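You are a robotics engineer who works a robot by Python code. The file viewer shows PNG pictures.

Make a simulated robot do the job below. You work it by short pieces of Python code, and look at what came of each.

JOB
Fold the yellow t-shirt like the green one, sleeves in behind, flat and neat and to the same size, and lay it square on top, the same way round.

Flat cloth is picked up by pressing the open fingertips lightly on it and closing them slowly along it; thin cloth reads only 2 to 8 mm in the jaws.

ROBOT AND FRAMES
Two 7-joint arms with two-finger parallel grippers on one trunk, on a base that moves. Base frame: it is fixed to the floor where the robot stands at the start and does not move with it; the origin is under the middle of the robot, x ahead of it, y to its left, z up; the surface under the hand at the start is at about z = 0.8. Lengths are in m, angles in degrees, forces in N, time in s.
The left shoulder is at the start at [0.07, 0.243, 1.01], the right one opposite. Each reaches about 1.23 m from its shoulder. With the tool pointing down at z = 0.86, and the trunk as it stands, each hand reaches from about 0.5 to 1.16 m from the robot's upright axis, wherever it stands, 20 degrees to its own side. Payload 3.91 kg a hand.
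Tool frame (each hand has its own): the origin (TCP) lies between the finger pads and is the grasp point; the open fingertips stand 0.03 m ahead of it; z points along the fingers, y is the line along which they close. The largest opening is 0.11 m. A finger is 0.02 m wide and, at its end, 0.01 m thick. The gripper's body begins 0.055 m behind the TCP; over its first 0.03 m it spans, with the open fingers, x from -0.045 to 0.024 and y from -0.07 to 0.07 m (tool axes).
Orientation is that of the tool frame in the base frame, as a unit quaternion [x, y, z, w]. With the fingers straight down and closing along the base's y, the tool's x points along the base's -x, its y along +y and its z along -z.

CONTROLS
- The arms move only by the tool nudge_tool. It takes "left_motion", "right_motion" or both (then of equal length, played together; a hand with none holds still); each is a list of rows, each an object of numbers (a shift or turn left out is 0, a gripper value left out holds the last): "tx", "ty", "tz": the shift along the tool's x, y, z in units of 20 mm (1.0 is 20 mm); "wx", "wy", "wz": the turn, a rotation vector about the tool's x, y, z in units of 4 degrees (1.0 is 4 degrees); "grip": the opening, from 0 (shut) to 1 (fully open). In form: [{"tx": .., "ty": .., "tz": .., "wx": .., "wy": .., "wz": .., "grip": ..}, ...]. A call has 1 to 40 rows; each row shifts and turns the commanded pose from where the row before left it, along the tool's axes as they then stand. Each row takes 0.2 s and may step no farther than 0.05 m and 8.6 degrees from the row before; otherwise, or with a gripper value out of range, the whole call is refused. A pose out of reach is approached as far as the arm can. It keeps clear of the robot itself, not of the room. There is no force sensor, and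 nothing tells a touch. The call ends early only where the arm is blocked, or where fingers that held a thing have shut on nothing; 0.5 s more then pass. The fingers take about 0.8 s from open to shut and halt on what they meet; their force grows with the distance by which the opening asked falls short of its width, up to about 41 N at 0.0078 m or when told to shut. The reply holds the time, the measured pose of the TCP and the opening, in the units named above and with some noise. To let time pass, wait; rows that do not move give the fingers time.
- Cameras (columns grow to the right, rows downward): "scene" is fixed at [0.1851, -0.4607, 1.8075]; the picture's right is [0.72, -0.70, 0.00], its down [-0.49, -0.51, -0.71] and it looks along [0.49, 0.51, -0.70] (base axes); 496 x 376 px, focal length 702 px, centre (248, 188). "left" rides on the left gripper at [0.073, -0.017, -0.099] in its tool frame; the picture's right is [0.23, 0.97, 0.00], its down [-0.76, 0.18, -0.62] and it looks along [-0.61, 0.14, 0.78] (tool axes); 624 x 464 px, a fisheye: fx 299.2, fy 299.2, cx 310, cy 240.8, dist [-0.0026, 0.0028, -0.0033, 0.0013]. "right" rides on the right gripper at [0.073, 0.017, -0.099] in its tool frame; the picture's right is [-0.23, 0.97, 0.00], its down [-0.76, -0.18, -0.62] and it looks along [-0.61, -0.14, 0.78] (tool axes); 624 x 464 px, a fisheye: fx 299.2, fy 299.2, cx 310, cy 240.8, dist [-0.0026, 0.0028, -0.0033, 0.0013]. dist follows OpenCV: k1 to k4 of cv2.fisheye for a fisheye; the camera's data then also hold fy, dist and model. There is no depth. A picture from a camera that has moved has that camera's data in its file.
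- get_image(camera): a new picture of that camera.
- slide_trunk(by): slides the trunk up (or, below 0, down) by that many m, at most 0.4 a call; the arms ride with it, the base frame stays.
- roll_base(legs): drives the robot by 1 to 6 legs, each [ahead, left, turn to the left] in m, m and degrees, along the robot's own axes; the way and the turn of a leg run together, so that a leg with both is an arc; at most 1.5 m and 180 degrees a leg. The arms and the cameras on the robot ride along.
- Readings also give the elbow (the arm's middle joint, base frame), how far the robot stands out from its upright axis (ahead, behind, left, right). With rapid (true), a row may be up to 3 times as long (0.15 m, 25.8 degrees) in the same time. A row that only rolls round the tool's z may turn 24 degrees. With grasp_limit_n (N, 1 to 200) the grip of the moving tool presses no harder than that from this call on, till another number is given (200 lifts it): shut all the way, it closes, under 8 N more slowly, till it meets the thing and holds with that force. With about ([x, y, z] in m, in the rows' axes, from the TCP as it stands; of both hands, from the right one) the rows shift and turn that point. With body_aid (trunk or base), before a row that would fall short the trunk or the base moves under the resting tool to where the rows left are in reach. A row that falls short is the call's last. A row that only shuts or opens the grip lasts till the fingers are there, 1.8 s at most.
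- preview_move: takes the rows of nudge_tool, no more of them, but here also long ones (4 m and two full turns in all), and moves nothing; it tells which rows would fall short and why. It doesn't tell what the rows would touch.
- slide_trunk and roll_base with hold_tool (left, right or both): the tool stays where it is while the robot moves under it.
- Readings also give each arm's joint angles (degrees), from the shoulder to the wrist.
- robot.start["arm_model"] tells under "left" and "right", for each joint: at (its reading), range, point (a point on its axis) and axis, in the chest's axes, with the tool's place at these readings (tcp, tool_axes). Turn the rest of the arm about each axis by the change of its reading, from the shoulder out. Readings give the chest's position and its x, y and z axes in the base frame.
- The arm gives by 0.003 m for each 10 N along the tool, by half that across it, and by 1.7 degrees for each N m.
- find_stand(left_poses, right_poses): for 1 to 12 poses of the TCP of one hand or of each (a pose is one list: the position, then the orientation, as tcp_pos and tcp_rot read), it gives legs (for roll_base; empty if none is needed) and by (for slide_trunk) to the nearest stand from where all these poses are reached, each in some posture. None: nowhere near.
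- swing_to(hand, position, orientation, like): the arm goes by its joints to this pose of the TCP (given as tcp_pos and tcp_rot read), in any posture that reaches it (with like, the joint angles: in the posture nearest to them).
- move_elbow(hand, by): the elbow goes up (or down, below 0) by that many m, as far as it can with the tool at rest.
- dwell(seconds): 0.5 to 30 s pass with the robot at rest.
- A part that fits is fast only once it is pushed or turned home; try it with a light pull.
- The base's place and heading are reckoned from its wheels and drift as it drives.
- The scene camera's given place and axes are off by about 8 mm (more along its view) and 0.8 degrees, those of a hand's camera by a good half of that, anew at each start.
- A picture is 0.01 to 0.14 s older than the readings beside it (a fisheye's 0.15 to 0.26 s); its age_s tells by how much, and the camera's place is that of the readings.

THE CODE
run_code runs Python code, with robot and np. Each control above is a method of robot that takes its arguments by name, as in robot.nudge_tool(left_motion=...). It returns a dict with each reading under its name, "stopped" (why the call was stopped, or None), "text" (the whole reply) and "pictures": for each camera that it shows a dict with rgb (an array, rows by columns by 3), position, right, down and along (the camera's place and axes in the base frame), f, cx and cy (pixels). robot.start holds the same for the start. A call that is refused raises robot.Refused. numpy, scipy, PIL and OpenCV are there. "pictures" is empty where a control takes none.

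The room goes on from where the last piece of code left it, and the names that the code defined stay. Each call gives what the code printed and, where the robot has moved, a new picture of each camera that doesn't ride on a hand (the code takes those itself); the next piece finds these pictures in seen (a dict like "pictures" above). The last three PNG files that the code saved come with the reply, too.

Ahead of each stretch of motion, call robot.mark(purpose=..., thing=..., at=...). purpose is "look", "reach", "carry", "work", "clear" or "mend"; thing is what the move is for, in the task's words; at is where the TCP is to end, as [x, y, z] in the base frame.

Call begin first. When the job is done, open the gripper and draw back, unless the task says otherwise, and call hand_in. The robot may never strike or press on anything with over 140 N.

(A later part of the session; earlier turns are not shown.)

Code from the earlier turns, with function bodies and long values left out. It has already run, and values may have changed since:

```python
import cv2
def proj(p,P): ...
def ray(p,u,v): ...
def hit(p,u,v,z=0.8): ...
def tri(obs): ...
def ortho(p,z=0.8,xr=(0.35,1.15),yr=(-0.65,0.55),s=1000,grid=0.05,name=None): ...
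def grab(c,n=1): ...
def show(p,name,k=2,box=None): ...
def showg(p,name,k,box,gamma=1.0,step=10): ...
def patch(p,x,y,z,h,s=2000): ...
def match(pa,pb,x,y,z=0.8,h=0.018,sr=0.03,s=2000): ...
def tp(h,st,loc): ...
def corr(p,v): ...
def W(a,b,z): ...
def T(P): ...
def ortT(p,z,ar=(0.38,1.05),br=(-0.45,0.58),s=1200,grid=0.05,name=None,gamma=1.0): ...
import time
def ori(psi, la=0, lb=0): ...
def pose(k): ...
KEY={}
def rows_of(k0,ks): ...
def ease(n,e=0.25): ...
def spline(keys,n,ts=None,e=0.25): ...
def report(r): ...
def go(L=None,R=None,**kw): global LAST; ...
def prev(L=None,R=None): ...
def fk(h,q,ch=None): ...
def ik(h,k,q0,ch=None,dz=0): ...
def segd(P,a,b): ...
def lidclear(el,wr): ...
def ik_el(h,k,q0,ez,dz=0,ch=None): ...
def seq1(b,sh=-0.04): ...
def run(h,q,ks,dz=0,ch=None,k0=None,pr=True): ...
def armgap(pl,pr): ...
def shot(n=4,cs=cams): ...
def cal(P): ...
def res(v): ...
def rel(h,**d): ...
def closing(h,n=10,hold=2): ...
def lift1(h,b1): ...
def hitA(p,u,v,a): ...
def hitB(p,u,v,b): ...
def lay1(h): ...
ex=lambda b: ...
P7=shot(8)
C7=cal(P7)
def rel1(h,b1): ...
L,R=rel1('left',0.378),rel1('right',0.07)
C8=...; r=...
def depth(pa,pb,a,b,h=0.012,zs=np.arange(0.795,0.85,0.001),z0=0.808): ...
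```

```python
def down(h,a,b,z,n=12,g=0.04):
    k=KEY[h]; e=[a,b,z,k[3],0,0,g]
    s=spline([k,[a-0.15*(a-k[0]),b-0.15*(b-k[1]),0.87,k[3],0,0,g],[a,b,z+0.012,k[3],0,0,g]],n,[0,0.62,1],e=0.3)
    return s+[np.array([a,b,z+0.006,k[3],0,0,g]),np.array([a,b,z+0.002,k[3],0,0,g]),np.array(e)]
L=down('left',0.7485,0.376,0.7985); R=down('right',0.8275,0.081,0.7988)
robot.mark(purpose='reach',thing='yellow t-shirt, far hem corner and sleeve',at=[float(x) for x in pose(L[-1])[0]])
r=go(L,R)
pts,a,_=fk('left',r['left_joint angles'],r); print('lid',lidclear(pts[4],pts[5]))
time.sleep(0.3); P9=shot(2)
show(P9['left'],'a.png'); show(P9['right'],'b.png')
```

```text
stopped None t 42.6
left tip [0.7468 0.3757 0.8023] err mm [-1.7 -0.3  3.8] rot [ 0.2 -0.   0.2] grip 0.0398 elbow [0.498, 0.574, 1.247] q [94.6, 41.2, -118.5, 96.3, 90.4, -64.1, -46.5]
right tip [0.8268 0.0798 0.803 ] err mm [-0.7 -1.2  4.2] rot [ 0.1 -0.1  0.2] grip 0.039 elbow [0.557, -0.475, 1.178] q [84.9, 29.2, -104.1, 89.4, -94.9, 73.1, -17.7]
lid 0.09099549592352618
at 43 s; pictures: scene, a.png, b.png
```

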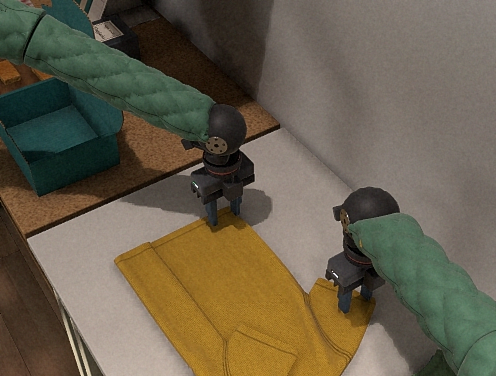

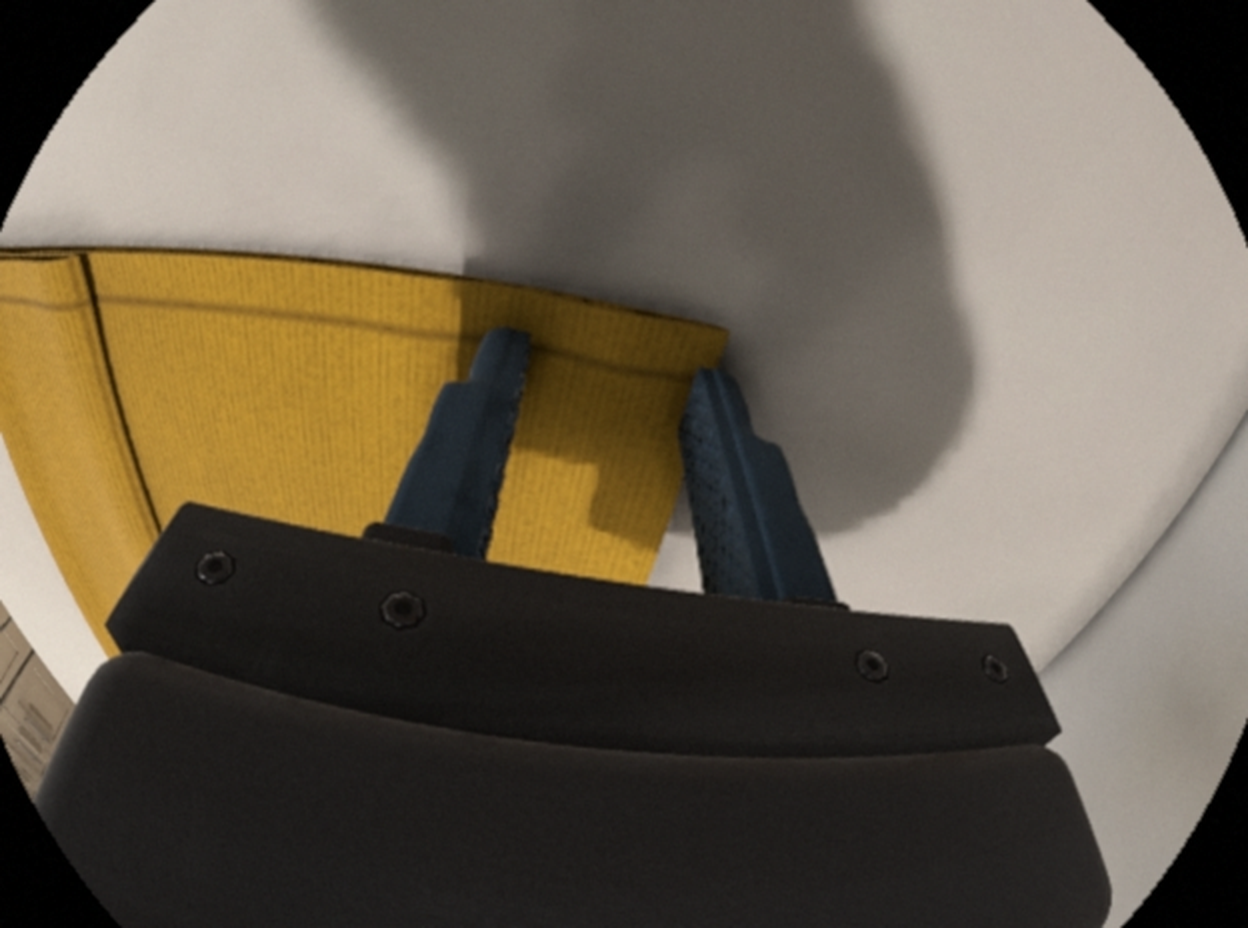

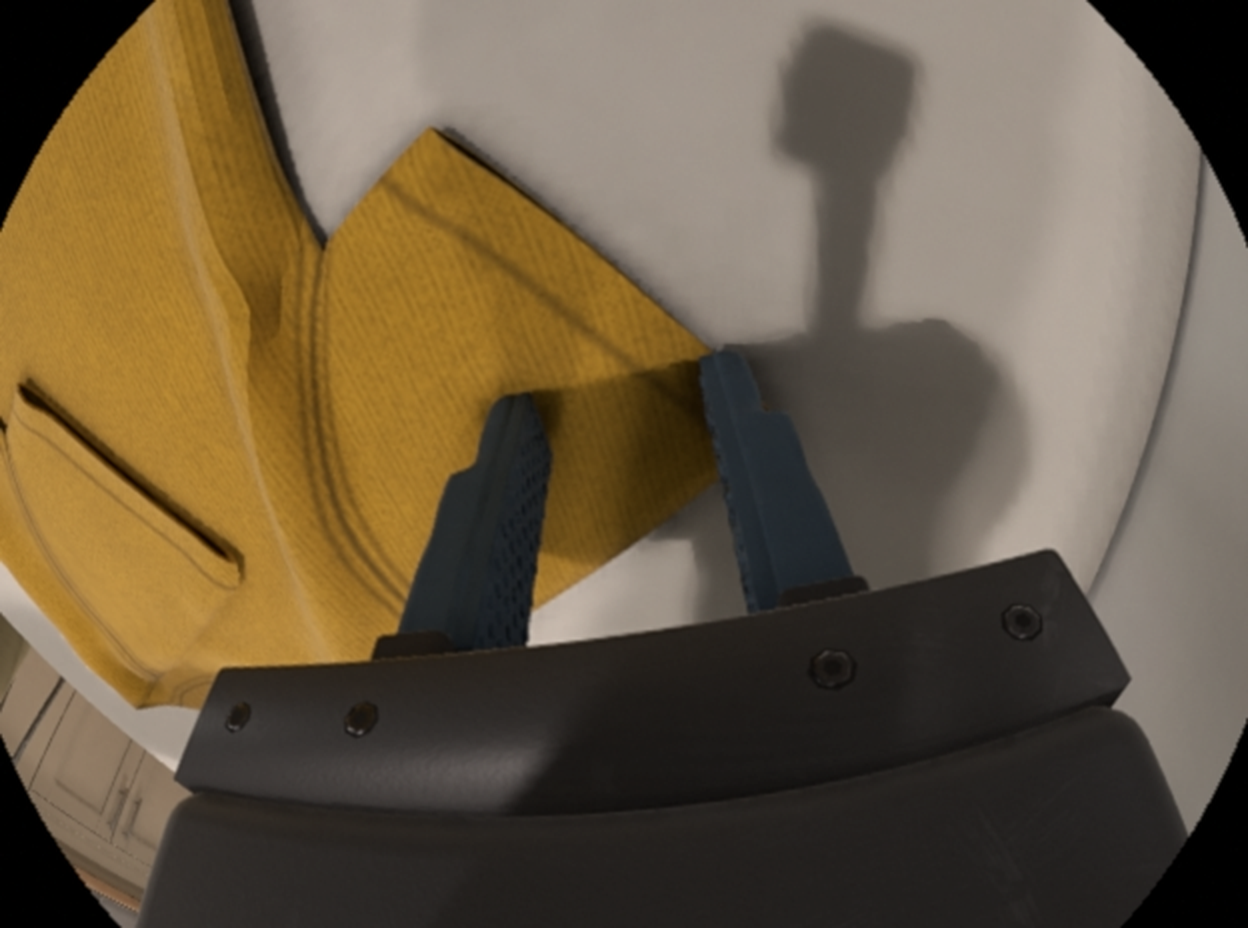

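```python
robot.mark(purpose='work',thing='yellow t-shirt, pinch hem corner and sleeve',at=[float(x) for x in pose(KEY['left'])[0]])
r=go(closing('left',8,1),closing('right',8,1))
time.sleep(0.3); P10=shot(4); C10=cal(P10)
show(P10['left'],'a.png'); show(P10['right'],'b.png')
ortT(C10['scene'],0.806,ar=(0.48,0.95),br=(-0.12,0.45),s=2000,name='c.png',gamma=0.8)
```

```text
stopped None t 51.0
left tip [0.7475 0.3755 0.8027] err mm [-0.9 -0.5  4.2] rot [ 0.1 -0.1  0.2] grip 0.005 elbow [0.498, 0.575, 1.247] q [94.5, 41.3, -118.4, 96.3, 90.4, -64.1, -46.7]
right tip [0.8269 0.0798 0.803 ] err mm [-0.8 -1.2  4.2] rot [-0.3  0.   0.1] grip 0.0025 elbow [0.557, -0.476, 1.178] q [84.9, 29.3, -104.1, 89.7, -95.4, 73.0, -17.6]
at 51 s; pictures: scene, a.png, b.png, c.png
```

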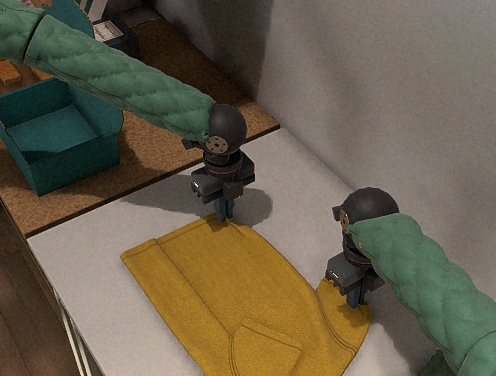

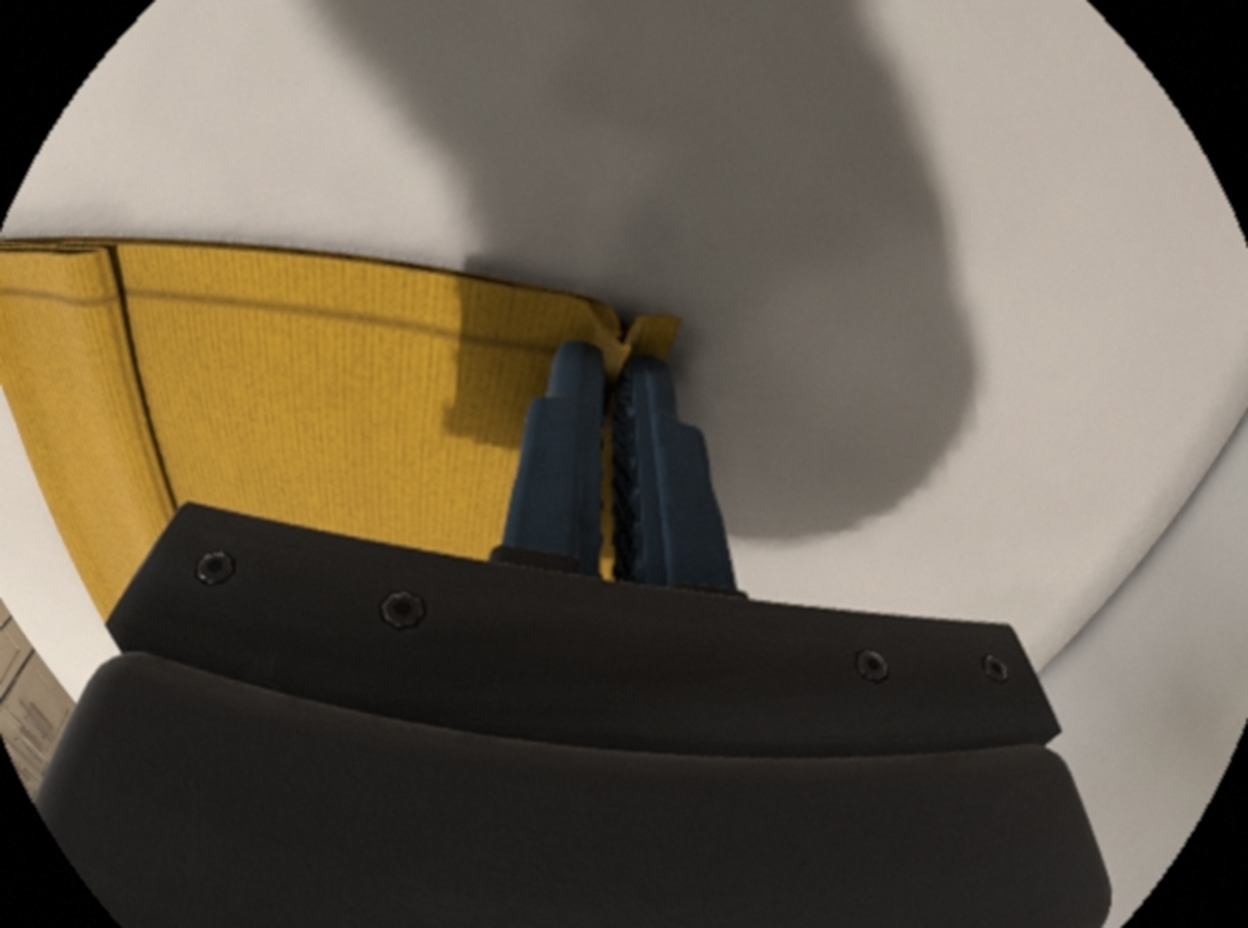

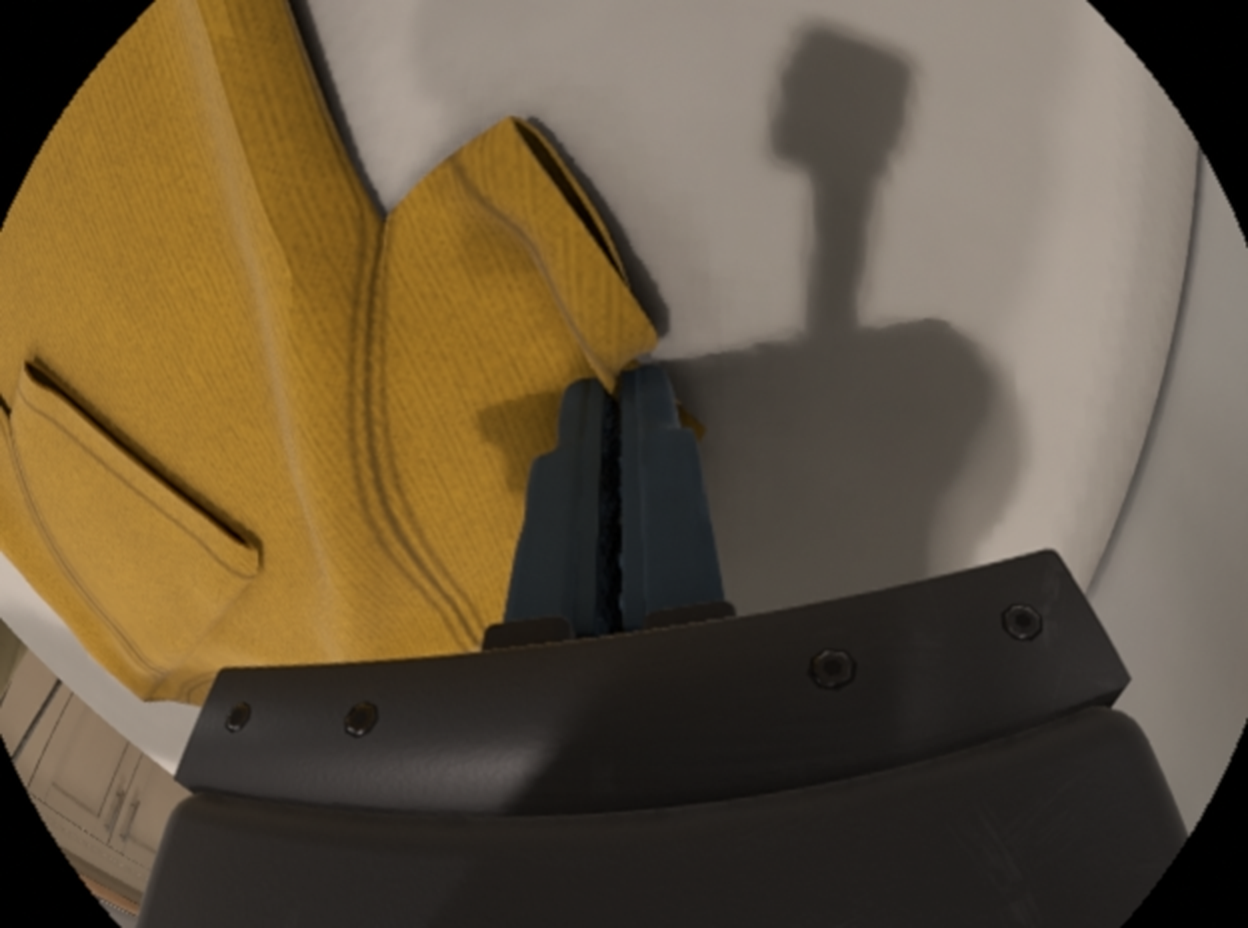

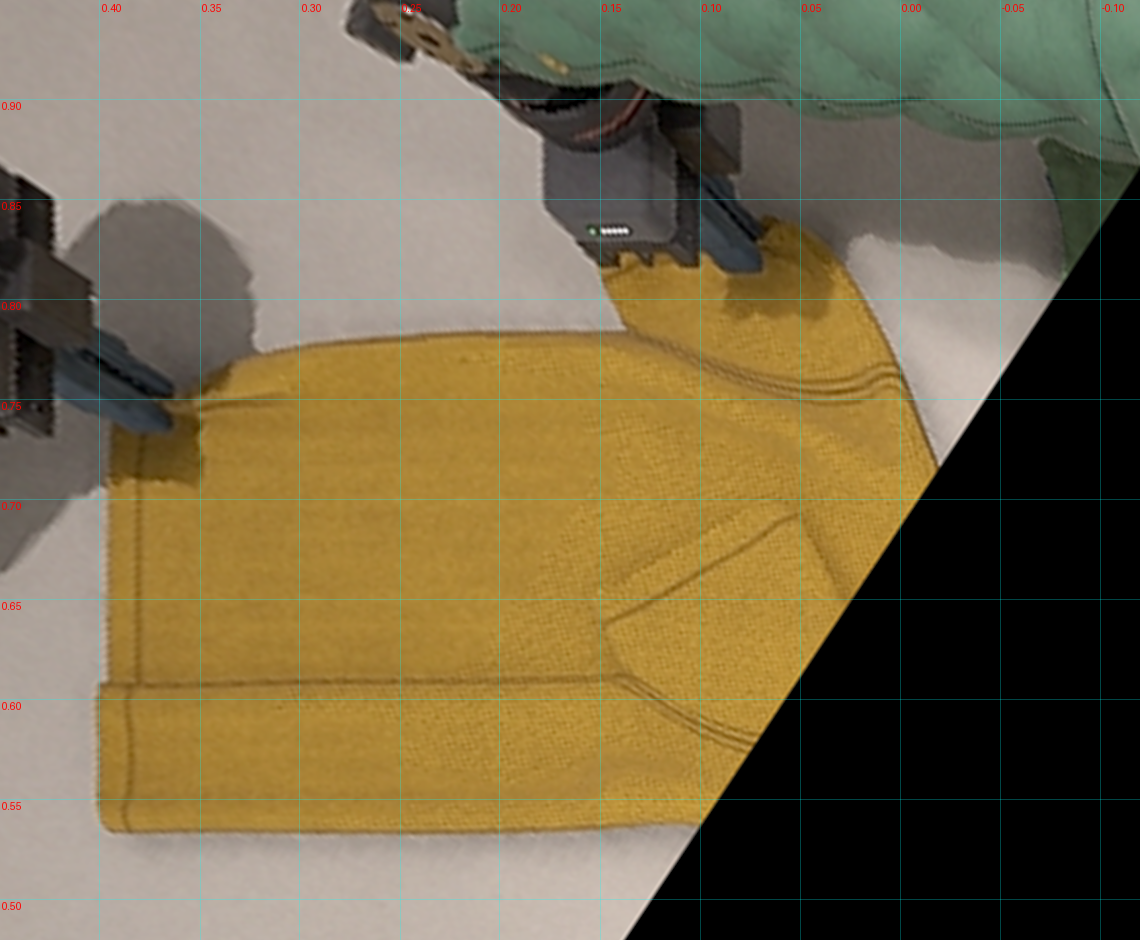

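```python
kl,kr=KEY['left'],KEY['right']
Lk=[kl]+[[a+0.001,b,z-0.002,90,la,0,0] for a,b,z,la in [(0.742,0.376,0.821,5),(0.731,0.3765,0.836,14),(0.714,0.377,0.843,24),(0.701,0.377,0.839,33),(0.692,0.377,0.831,40),(0.688,0.377,0.821,44)]]
Rk=[kr]+[[a+0.001,b,z-0.002,90,la,0,0] for a,b,z,la in [(0.809,0.079,0.862,5),(0.769,0.078,0.904,14),(0.714,0.077,0.923,24),(0.660,0.077,0.906,33),(0.622,0.077,0.866,40),(0.607,0.077,0.825,44)]]
L=spline(Lk,26,[0,1,2,3,4,5,5.8],e=0.2); R=spline(Rk,26,[0,1,2,3,4,5,5.8],e=0.2)
r=prev(L,R)
if 'every row' in r['text']:
    robot.mark(purpose='work',thing='yellow t-shirt, fold the second side in',at=[float(x) for x in pose(R[-1])[0]])
    r=go(L,R)
    time.sleep(0.3); P11=shot(4); C11=cal(P11)
    show(P11['left'],'a.png'); show(P11['right'],'b.png')
    ortT(C11['scene'],0.808,ar=(0.48,0.95),br=(-0.12,0.45),s=2000,name='c.png',gamma=0.8)
```

```text
every row is in reach
stopped None t 56.7
left tip [0.6878 0.3767 0.8211] err mm [-1.  -0.3  2.2] rot [ 0.3 -0.   0.1] grip 0.0029 elbow [0.389, 0.68, 1.197] q [87.1, 57.3, -116.8, 121.8, 23.0, -51.5, -5.2]
right tip [0.6074 0.0758 0.8238] err mm [-0.5 -1.2  0.9] rot [ 0.2 -0.  -0.1] grip 0.0022 elbow [0.564, -0.46, 1.177] q [86.0, 27.1, -118.9, 129.9, -151.6, 93.4, 34.7]
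at 65 s; pictures: scene, a.png, b.png, c.png
```

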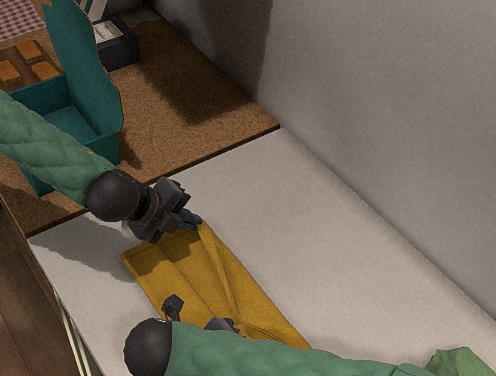

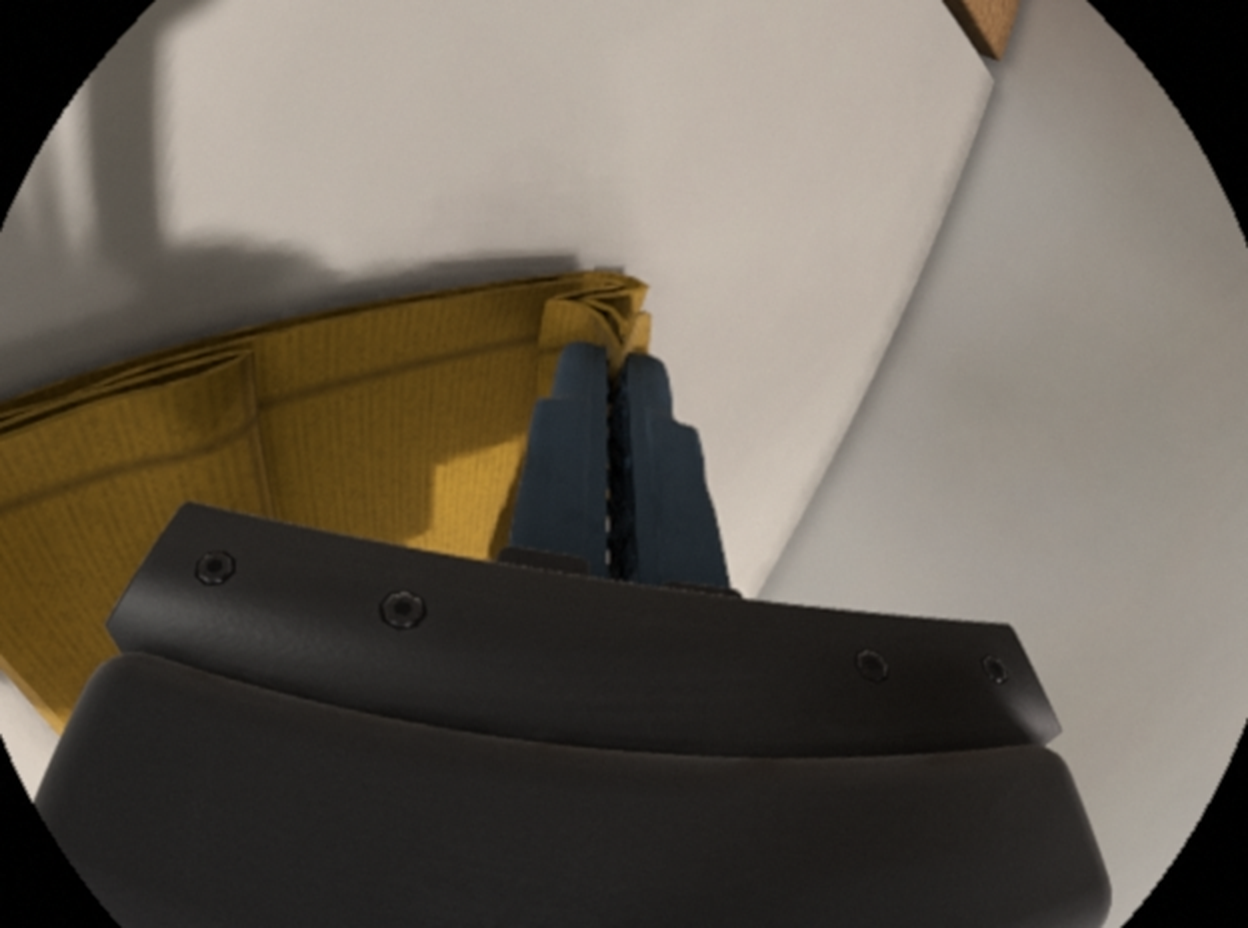

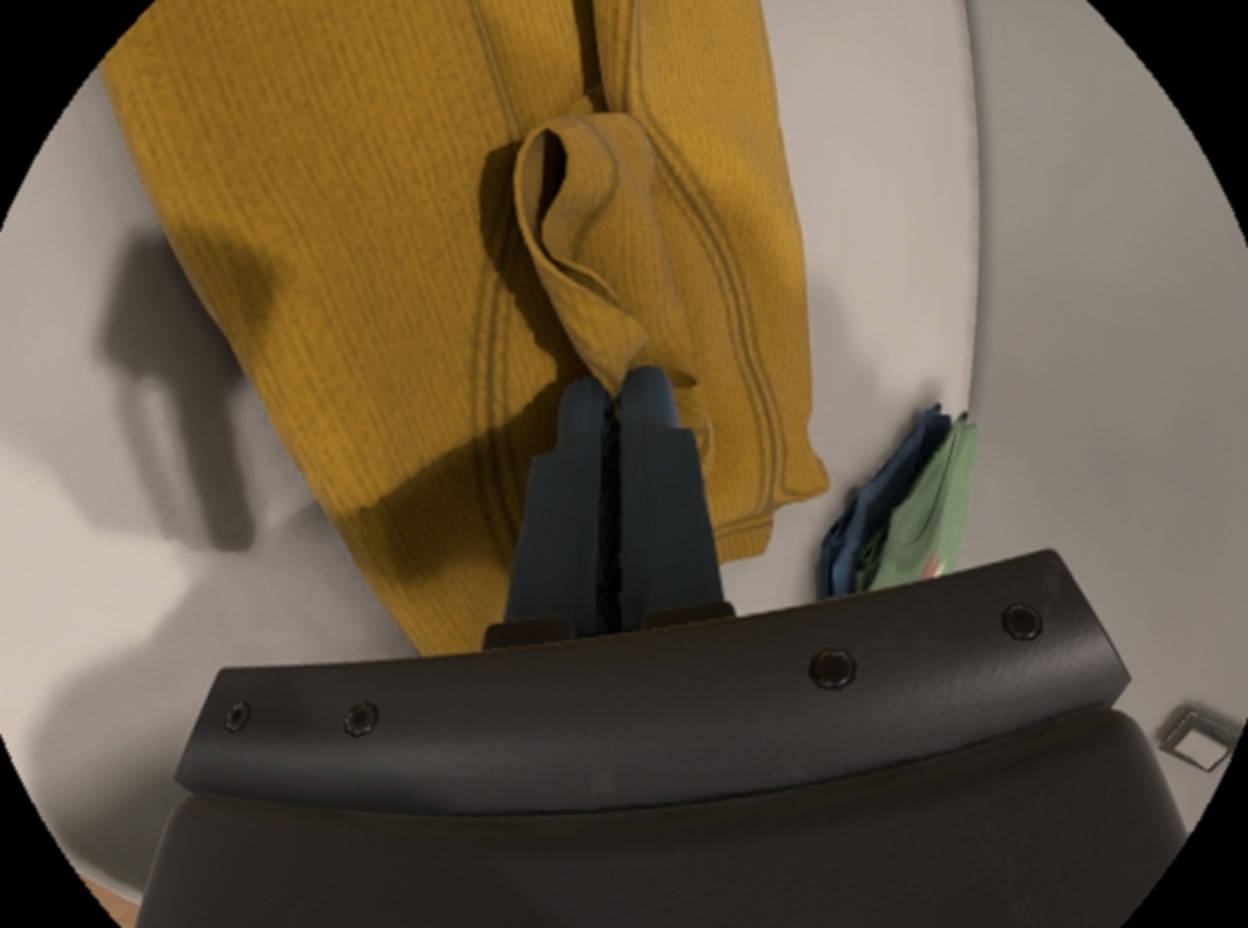

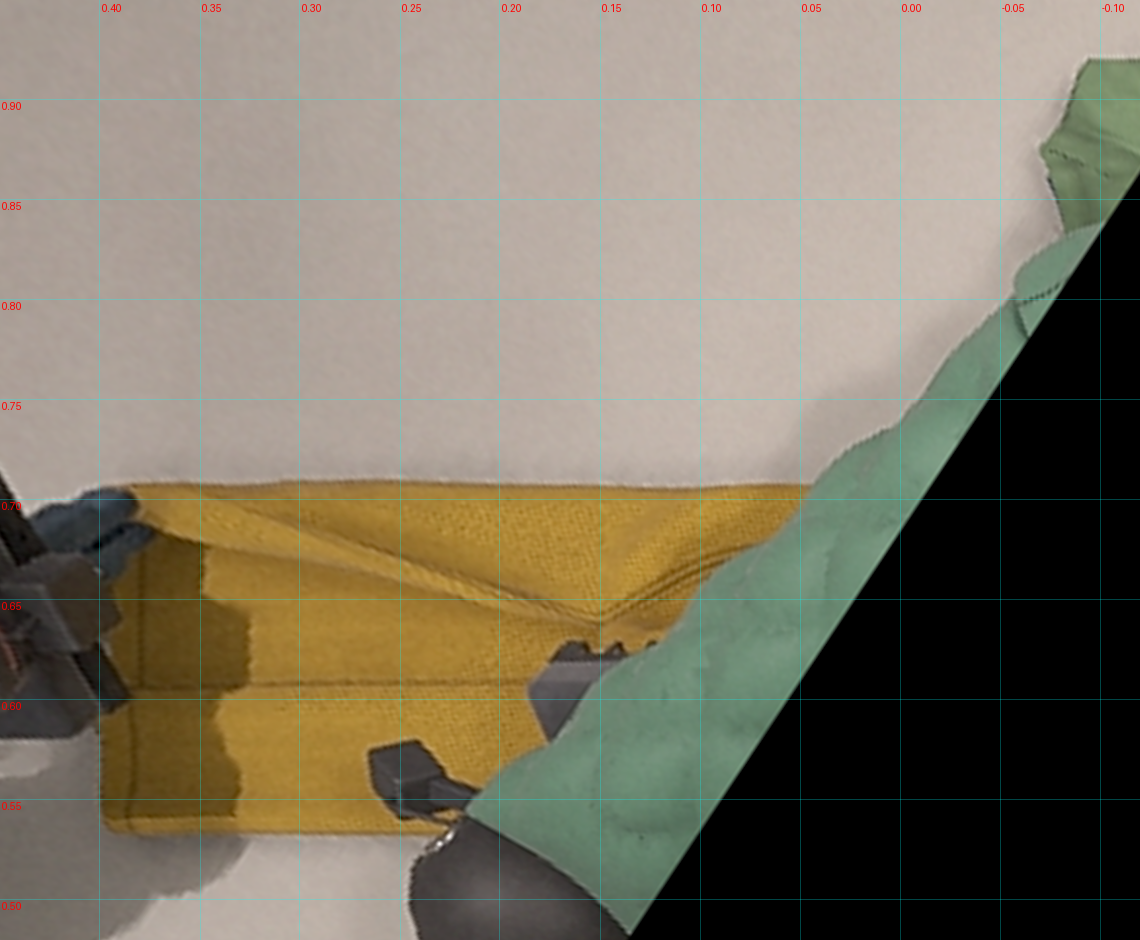

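```python
P11=shot(8); C11=cal(P11)
showg(P11['left'],'a.png',10,(240,110,350,210),0.7)
showg(P11['right'],'b.png',5,(220,0,440,290),0.7)
showg(P11['scene'],'c.png',8,(160,200,300,350),0.7)
for uv in [(272,152),(322,142),(298,136),(310,174),(324,157)]: print(uv,hitB(C11['left'],*uv,0.395).round(4))
print(depth(C11['right'],C11['scene'],0.645,0.15,z0=0.815))
```

```text
(272, 152) [0.6702 0.395  0.8121]
(322, 142) [0.7069 0.395  0.8086]
(298, 136) [0.6985 0.395  0.7984]
(310, 174) [0.6719 0.395  0.8349]
(324, 157) [0.6921 0.395  0.8239]
(np.float64(0.828), np.float64(0.31))
at 82 s; pictures: a.png, b.png, c.png
```

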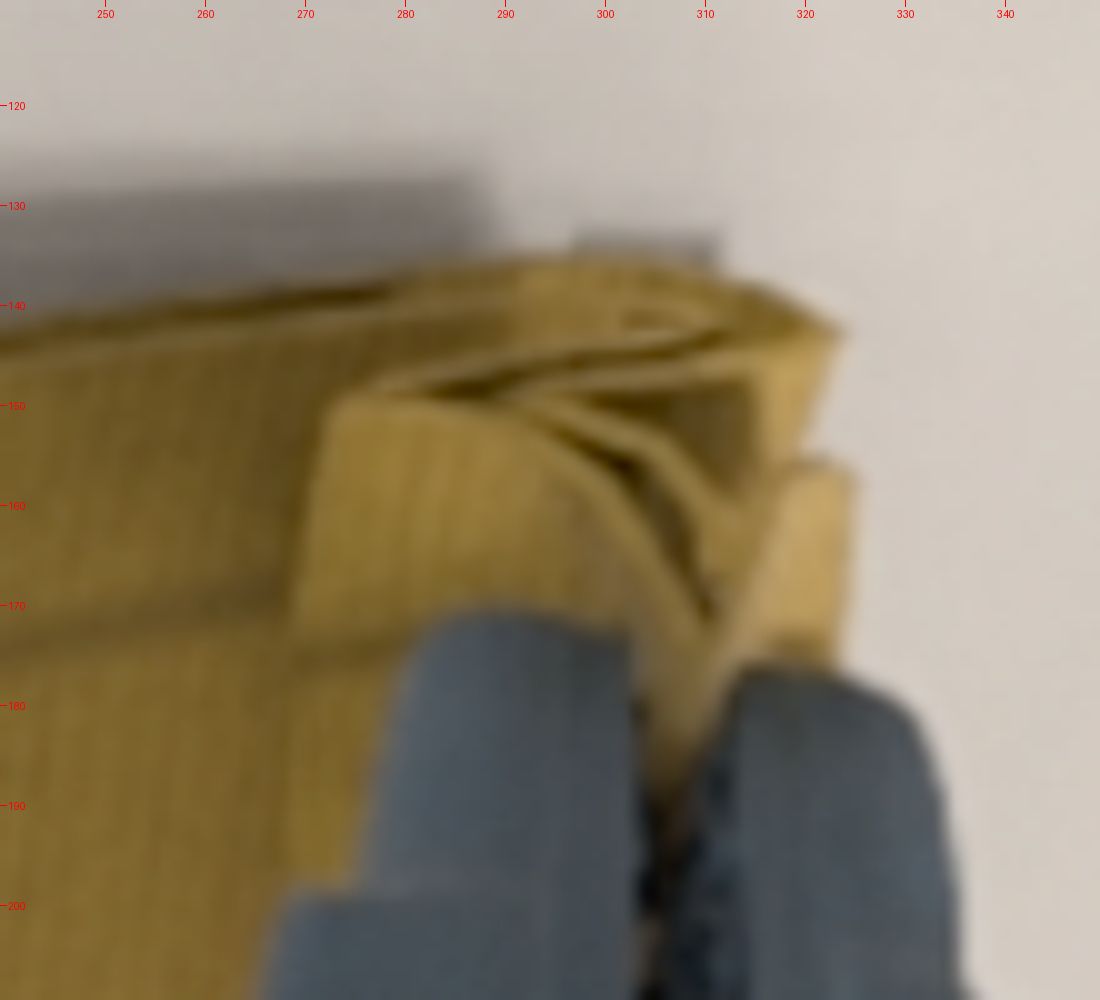

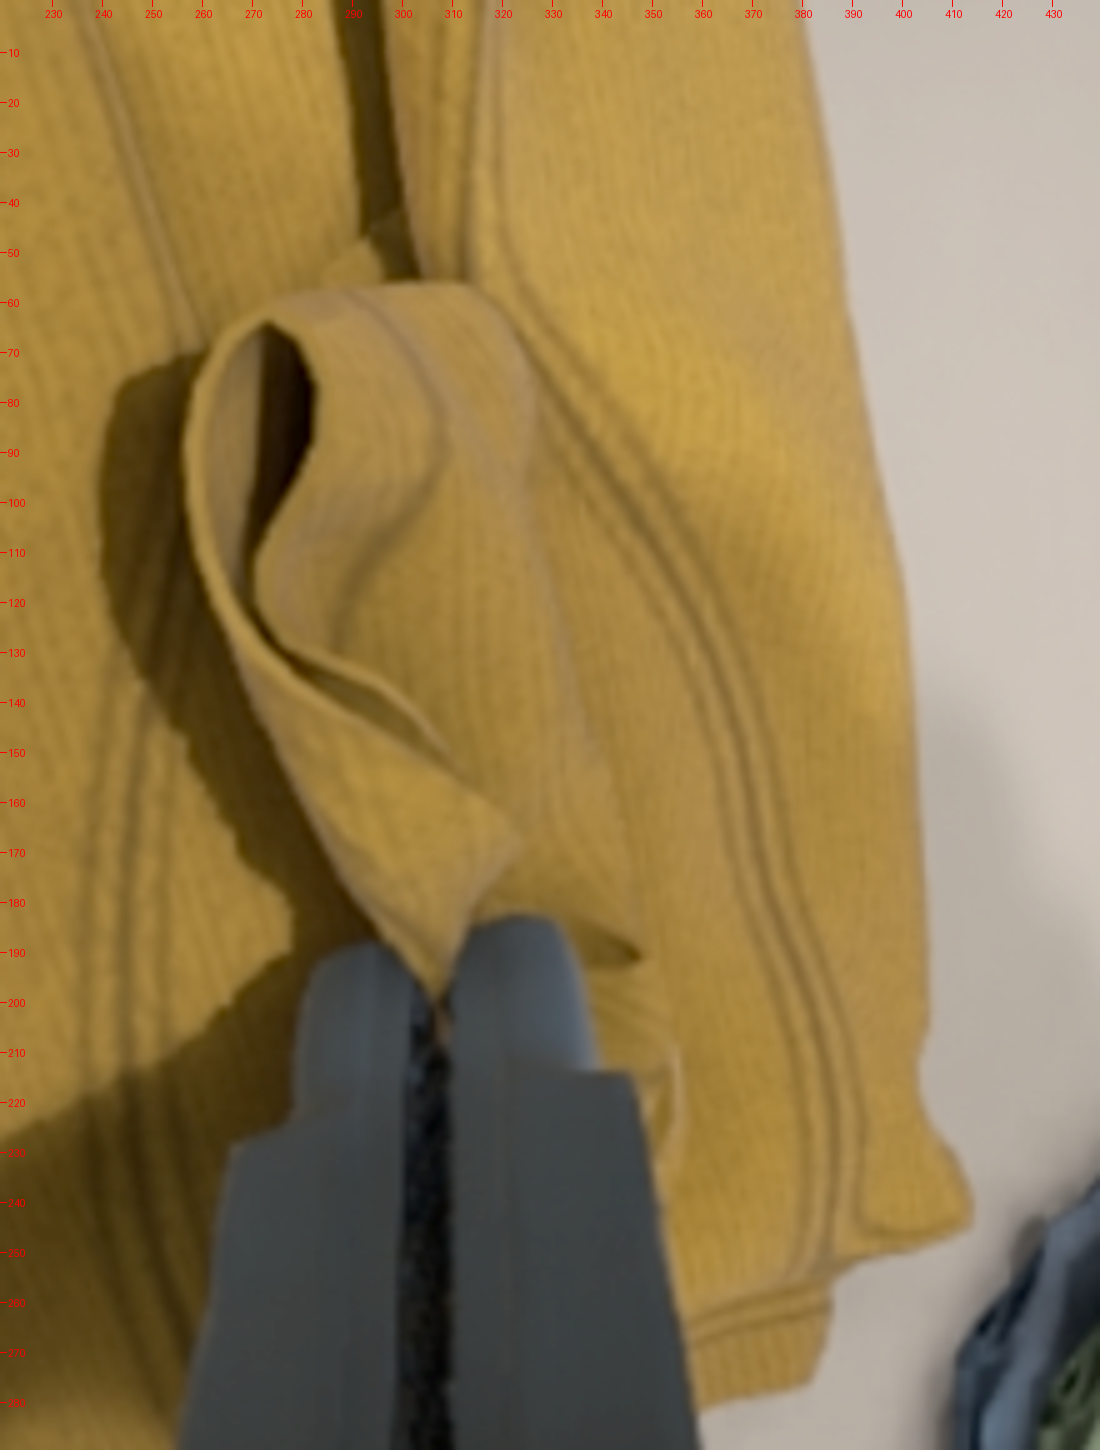

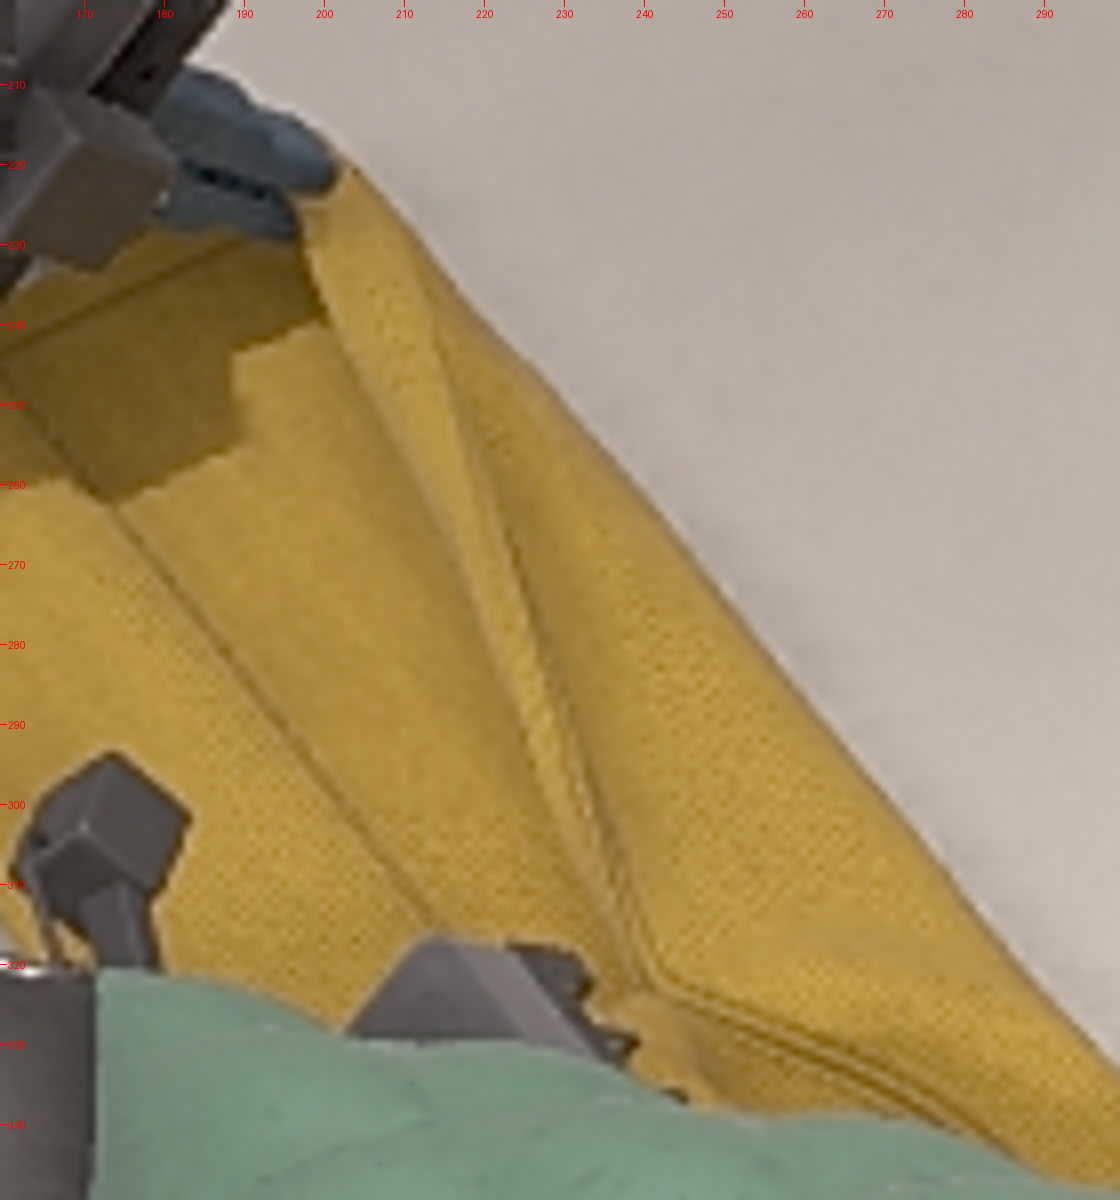

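```python
L=spline([KEY['left'],rel('left',da=-0.014,dz=0.003),rel('left',da=-0.028,dz=0.0)],6); R=spline([KEY['right'],rel('right',da=-0.008,dz=0.001),rel('right',da=-0.016,db=-0.002)],6)
r=prev(L,R)
if 'every row' in r['text']:
    robot.mark(purpose='work',thing='yellow t-shirt, lay the second side flat',at=[float(x) for x in pose(L[-1])[0]])
    r=go(L,R)
    time.sleep(0.3); P12=shot(3); C12=cal(P12)
    showg(P12['left'],'a.png',7,(230,100,380,220),0.7)
    showg(P12['right'],'b.png',4,(200,0,460,290),0.7)
    ortT(C12['scene'],0.808,ar=(0.48,0.8),br=(-0.12,0.45),s=2000,name='c.png',gamma=0.8)
```

```text
every row is in reach
stopped None t 87.8
left tip [0.6589 0.377  0.8208] err mm [-2.   0.   1.9] rot [ 0.3  0.  -0. ] grip 0.0029 elbow [0.373, 0.691, 1.196] q [86.9, 59.4, -117.7, 125.1, 20.9, -52.8, -4.2]
right tip [0.5906 0.0739 0.8236] err mm [-1.3 -1.1  0.7] rot [ 0.2 -0.  -0.1] grip 0.0022 elbow [0.565, -0.456, 1.171] q [85.4, 26.7, -119.1, 131.4, -151.9, 95.2, 35.8]
at 91 s; pictures: scene, a.png, b.png, c.png
```

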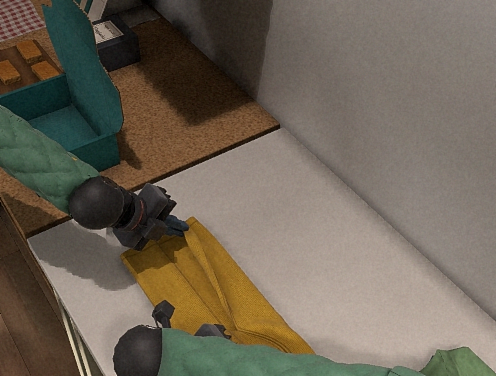

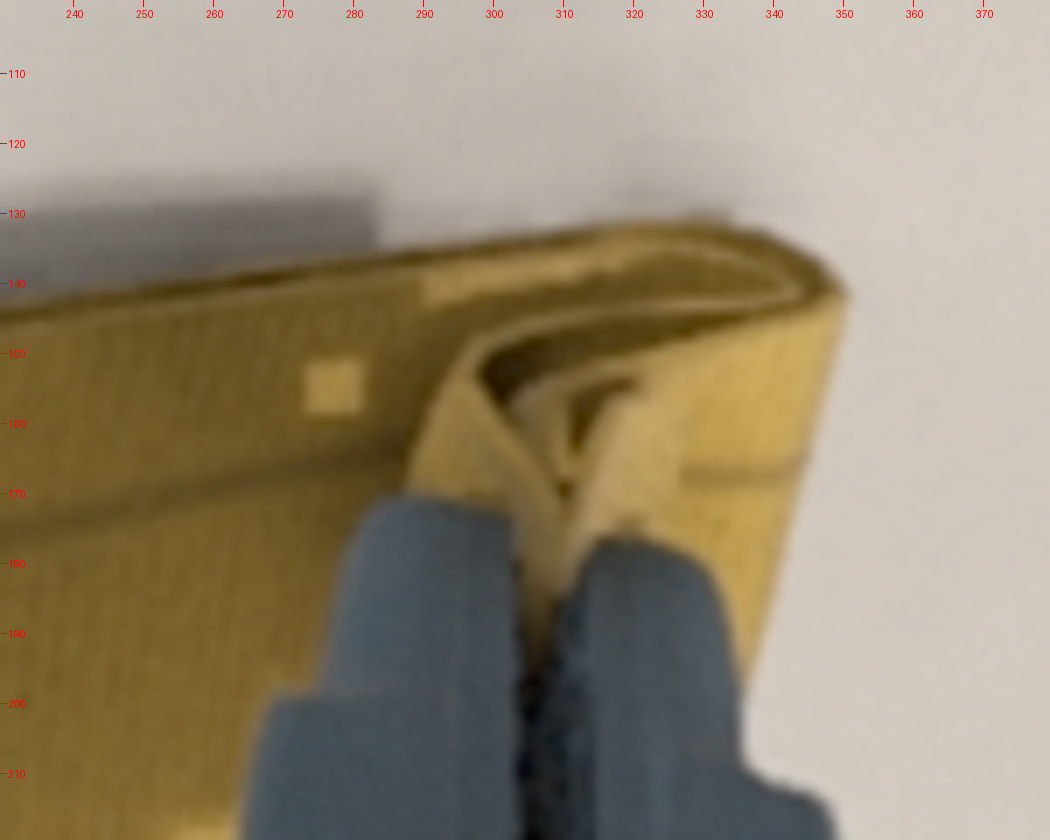

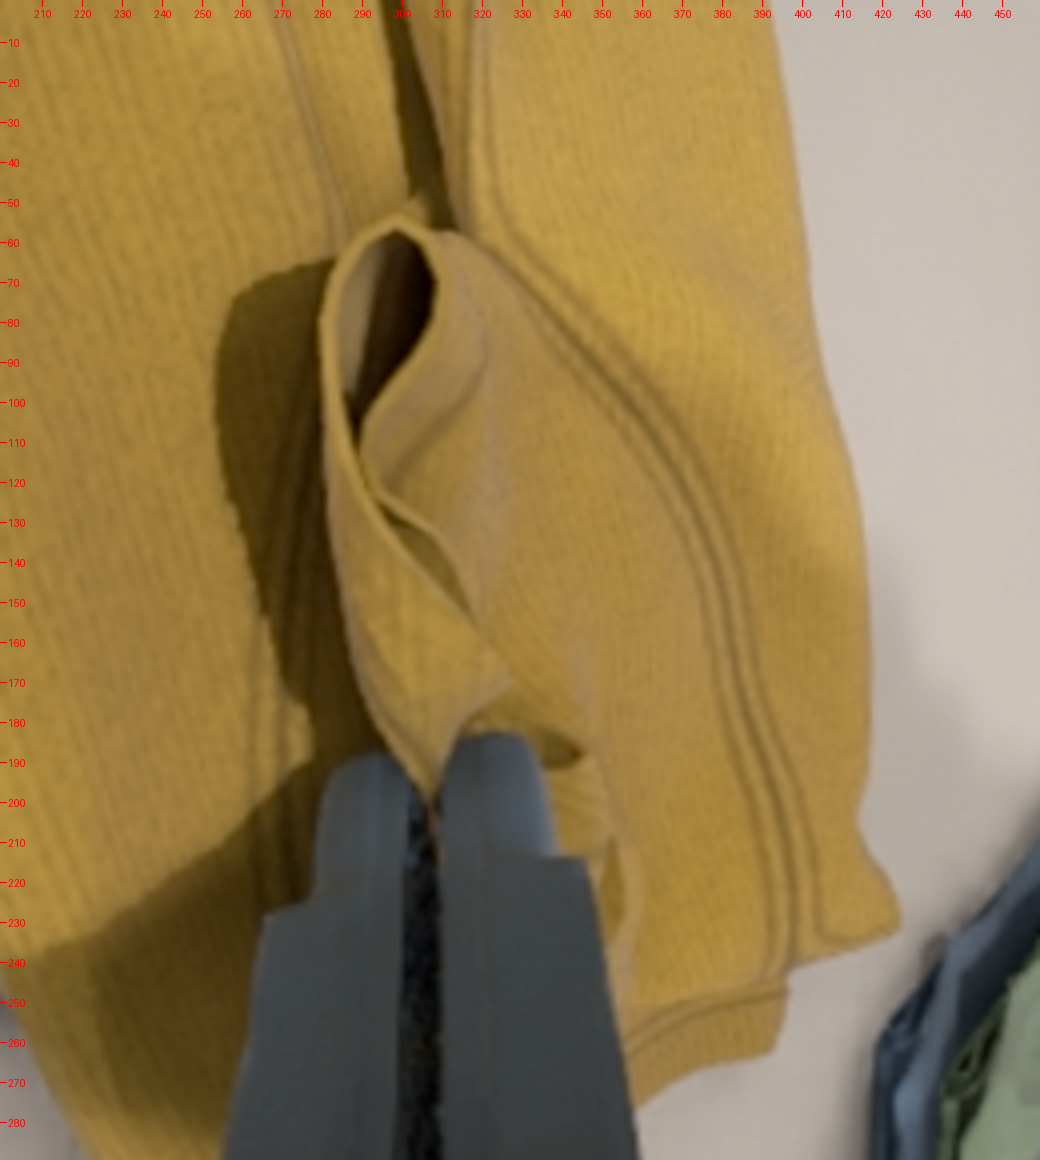

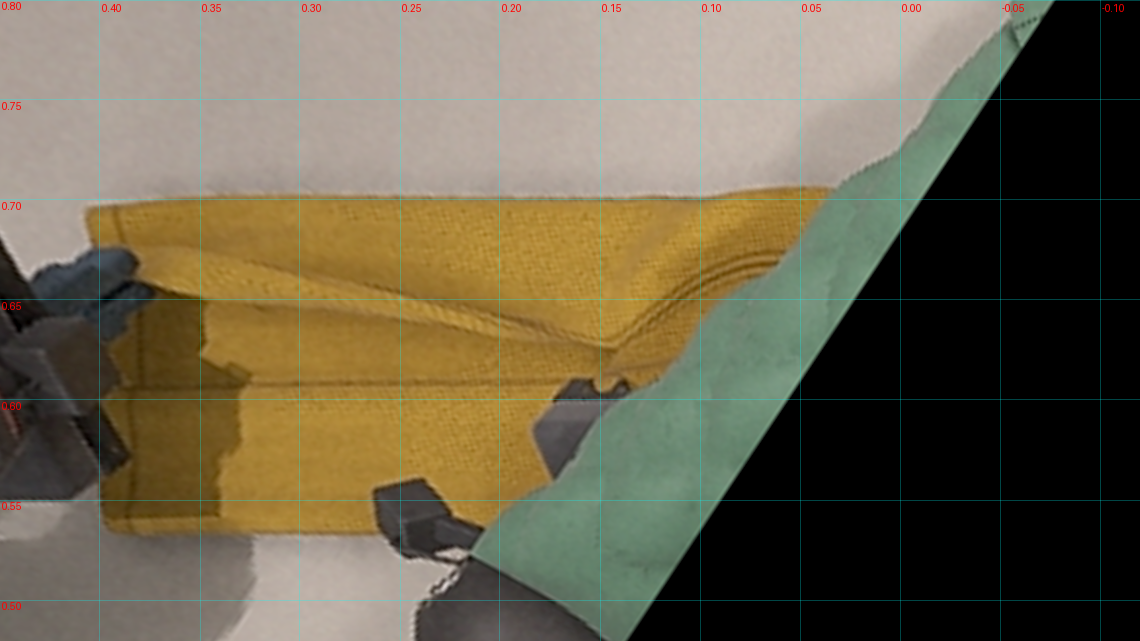

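```python
L=spline([KEY['left'],rel('left',da=0.026,dz=0.008)],6); R=spline([KEY['right'],rel('right',da=0.022,dz=0.008,db=0.001)],6)
robot.mark(purpose='mend',thing='yellow t-shirt, width of the second fold',at=[float(x) for x in pose(L[-1])[0]])
r=go(L,R)
time.sleep(0.3); P13=shot(3); C13=cal(P13)
showg(P13['left'],'a.png',7,(230,100,380,220),0.7)
showg(P13['right'],'b.png',4,(200,0,460,290),0.7)
ortT(C13['scene'],0.808,ar=(0.48,0.8),br=(-0.12,0.45),s=2000,name='c.png',gamma=0.8)
```

```text
stopped None t 92.4
left tip [0.6855 0.3762 0.8287] err mm [-1.4 -0.8  1.8] rot [ 0.3 -0.   0.1] grip 0.0029 elbow [0.386, 0.682, 1.201] q [87.8, 57.7, -116.8, 122.5, 23.6, -51.9, -5.6]
right tip [0.6128 0.0752 0.8318] err mm [-1.1 -0.7  0.9] rot [ 0.3 -0.1 -0.1] grip 0.0022 elbow [0.562, -0.464, 1.182] q [86.5, 27.6, -118.2, 130.0, -150.9, 93.2, 33.8]
at 93 s; pictures: scene, a.png, b.png, c.png
```

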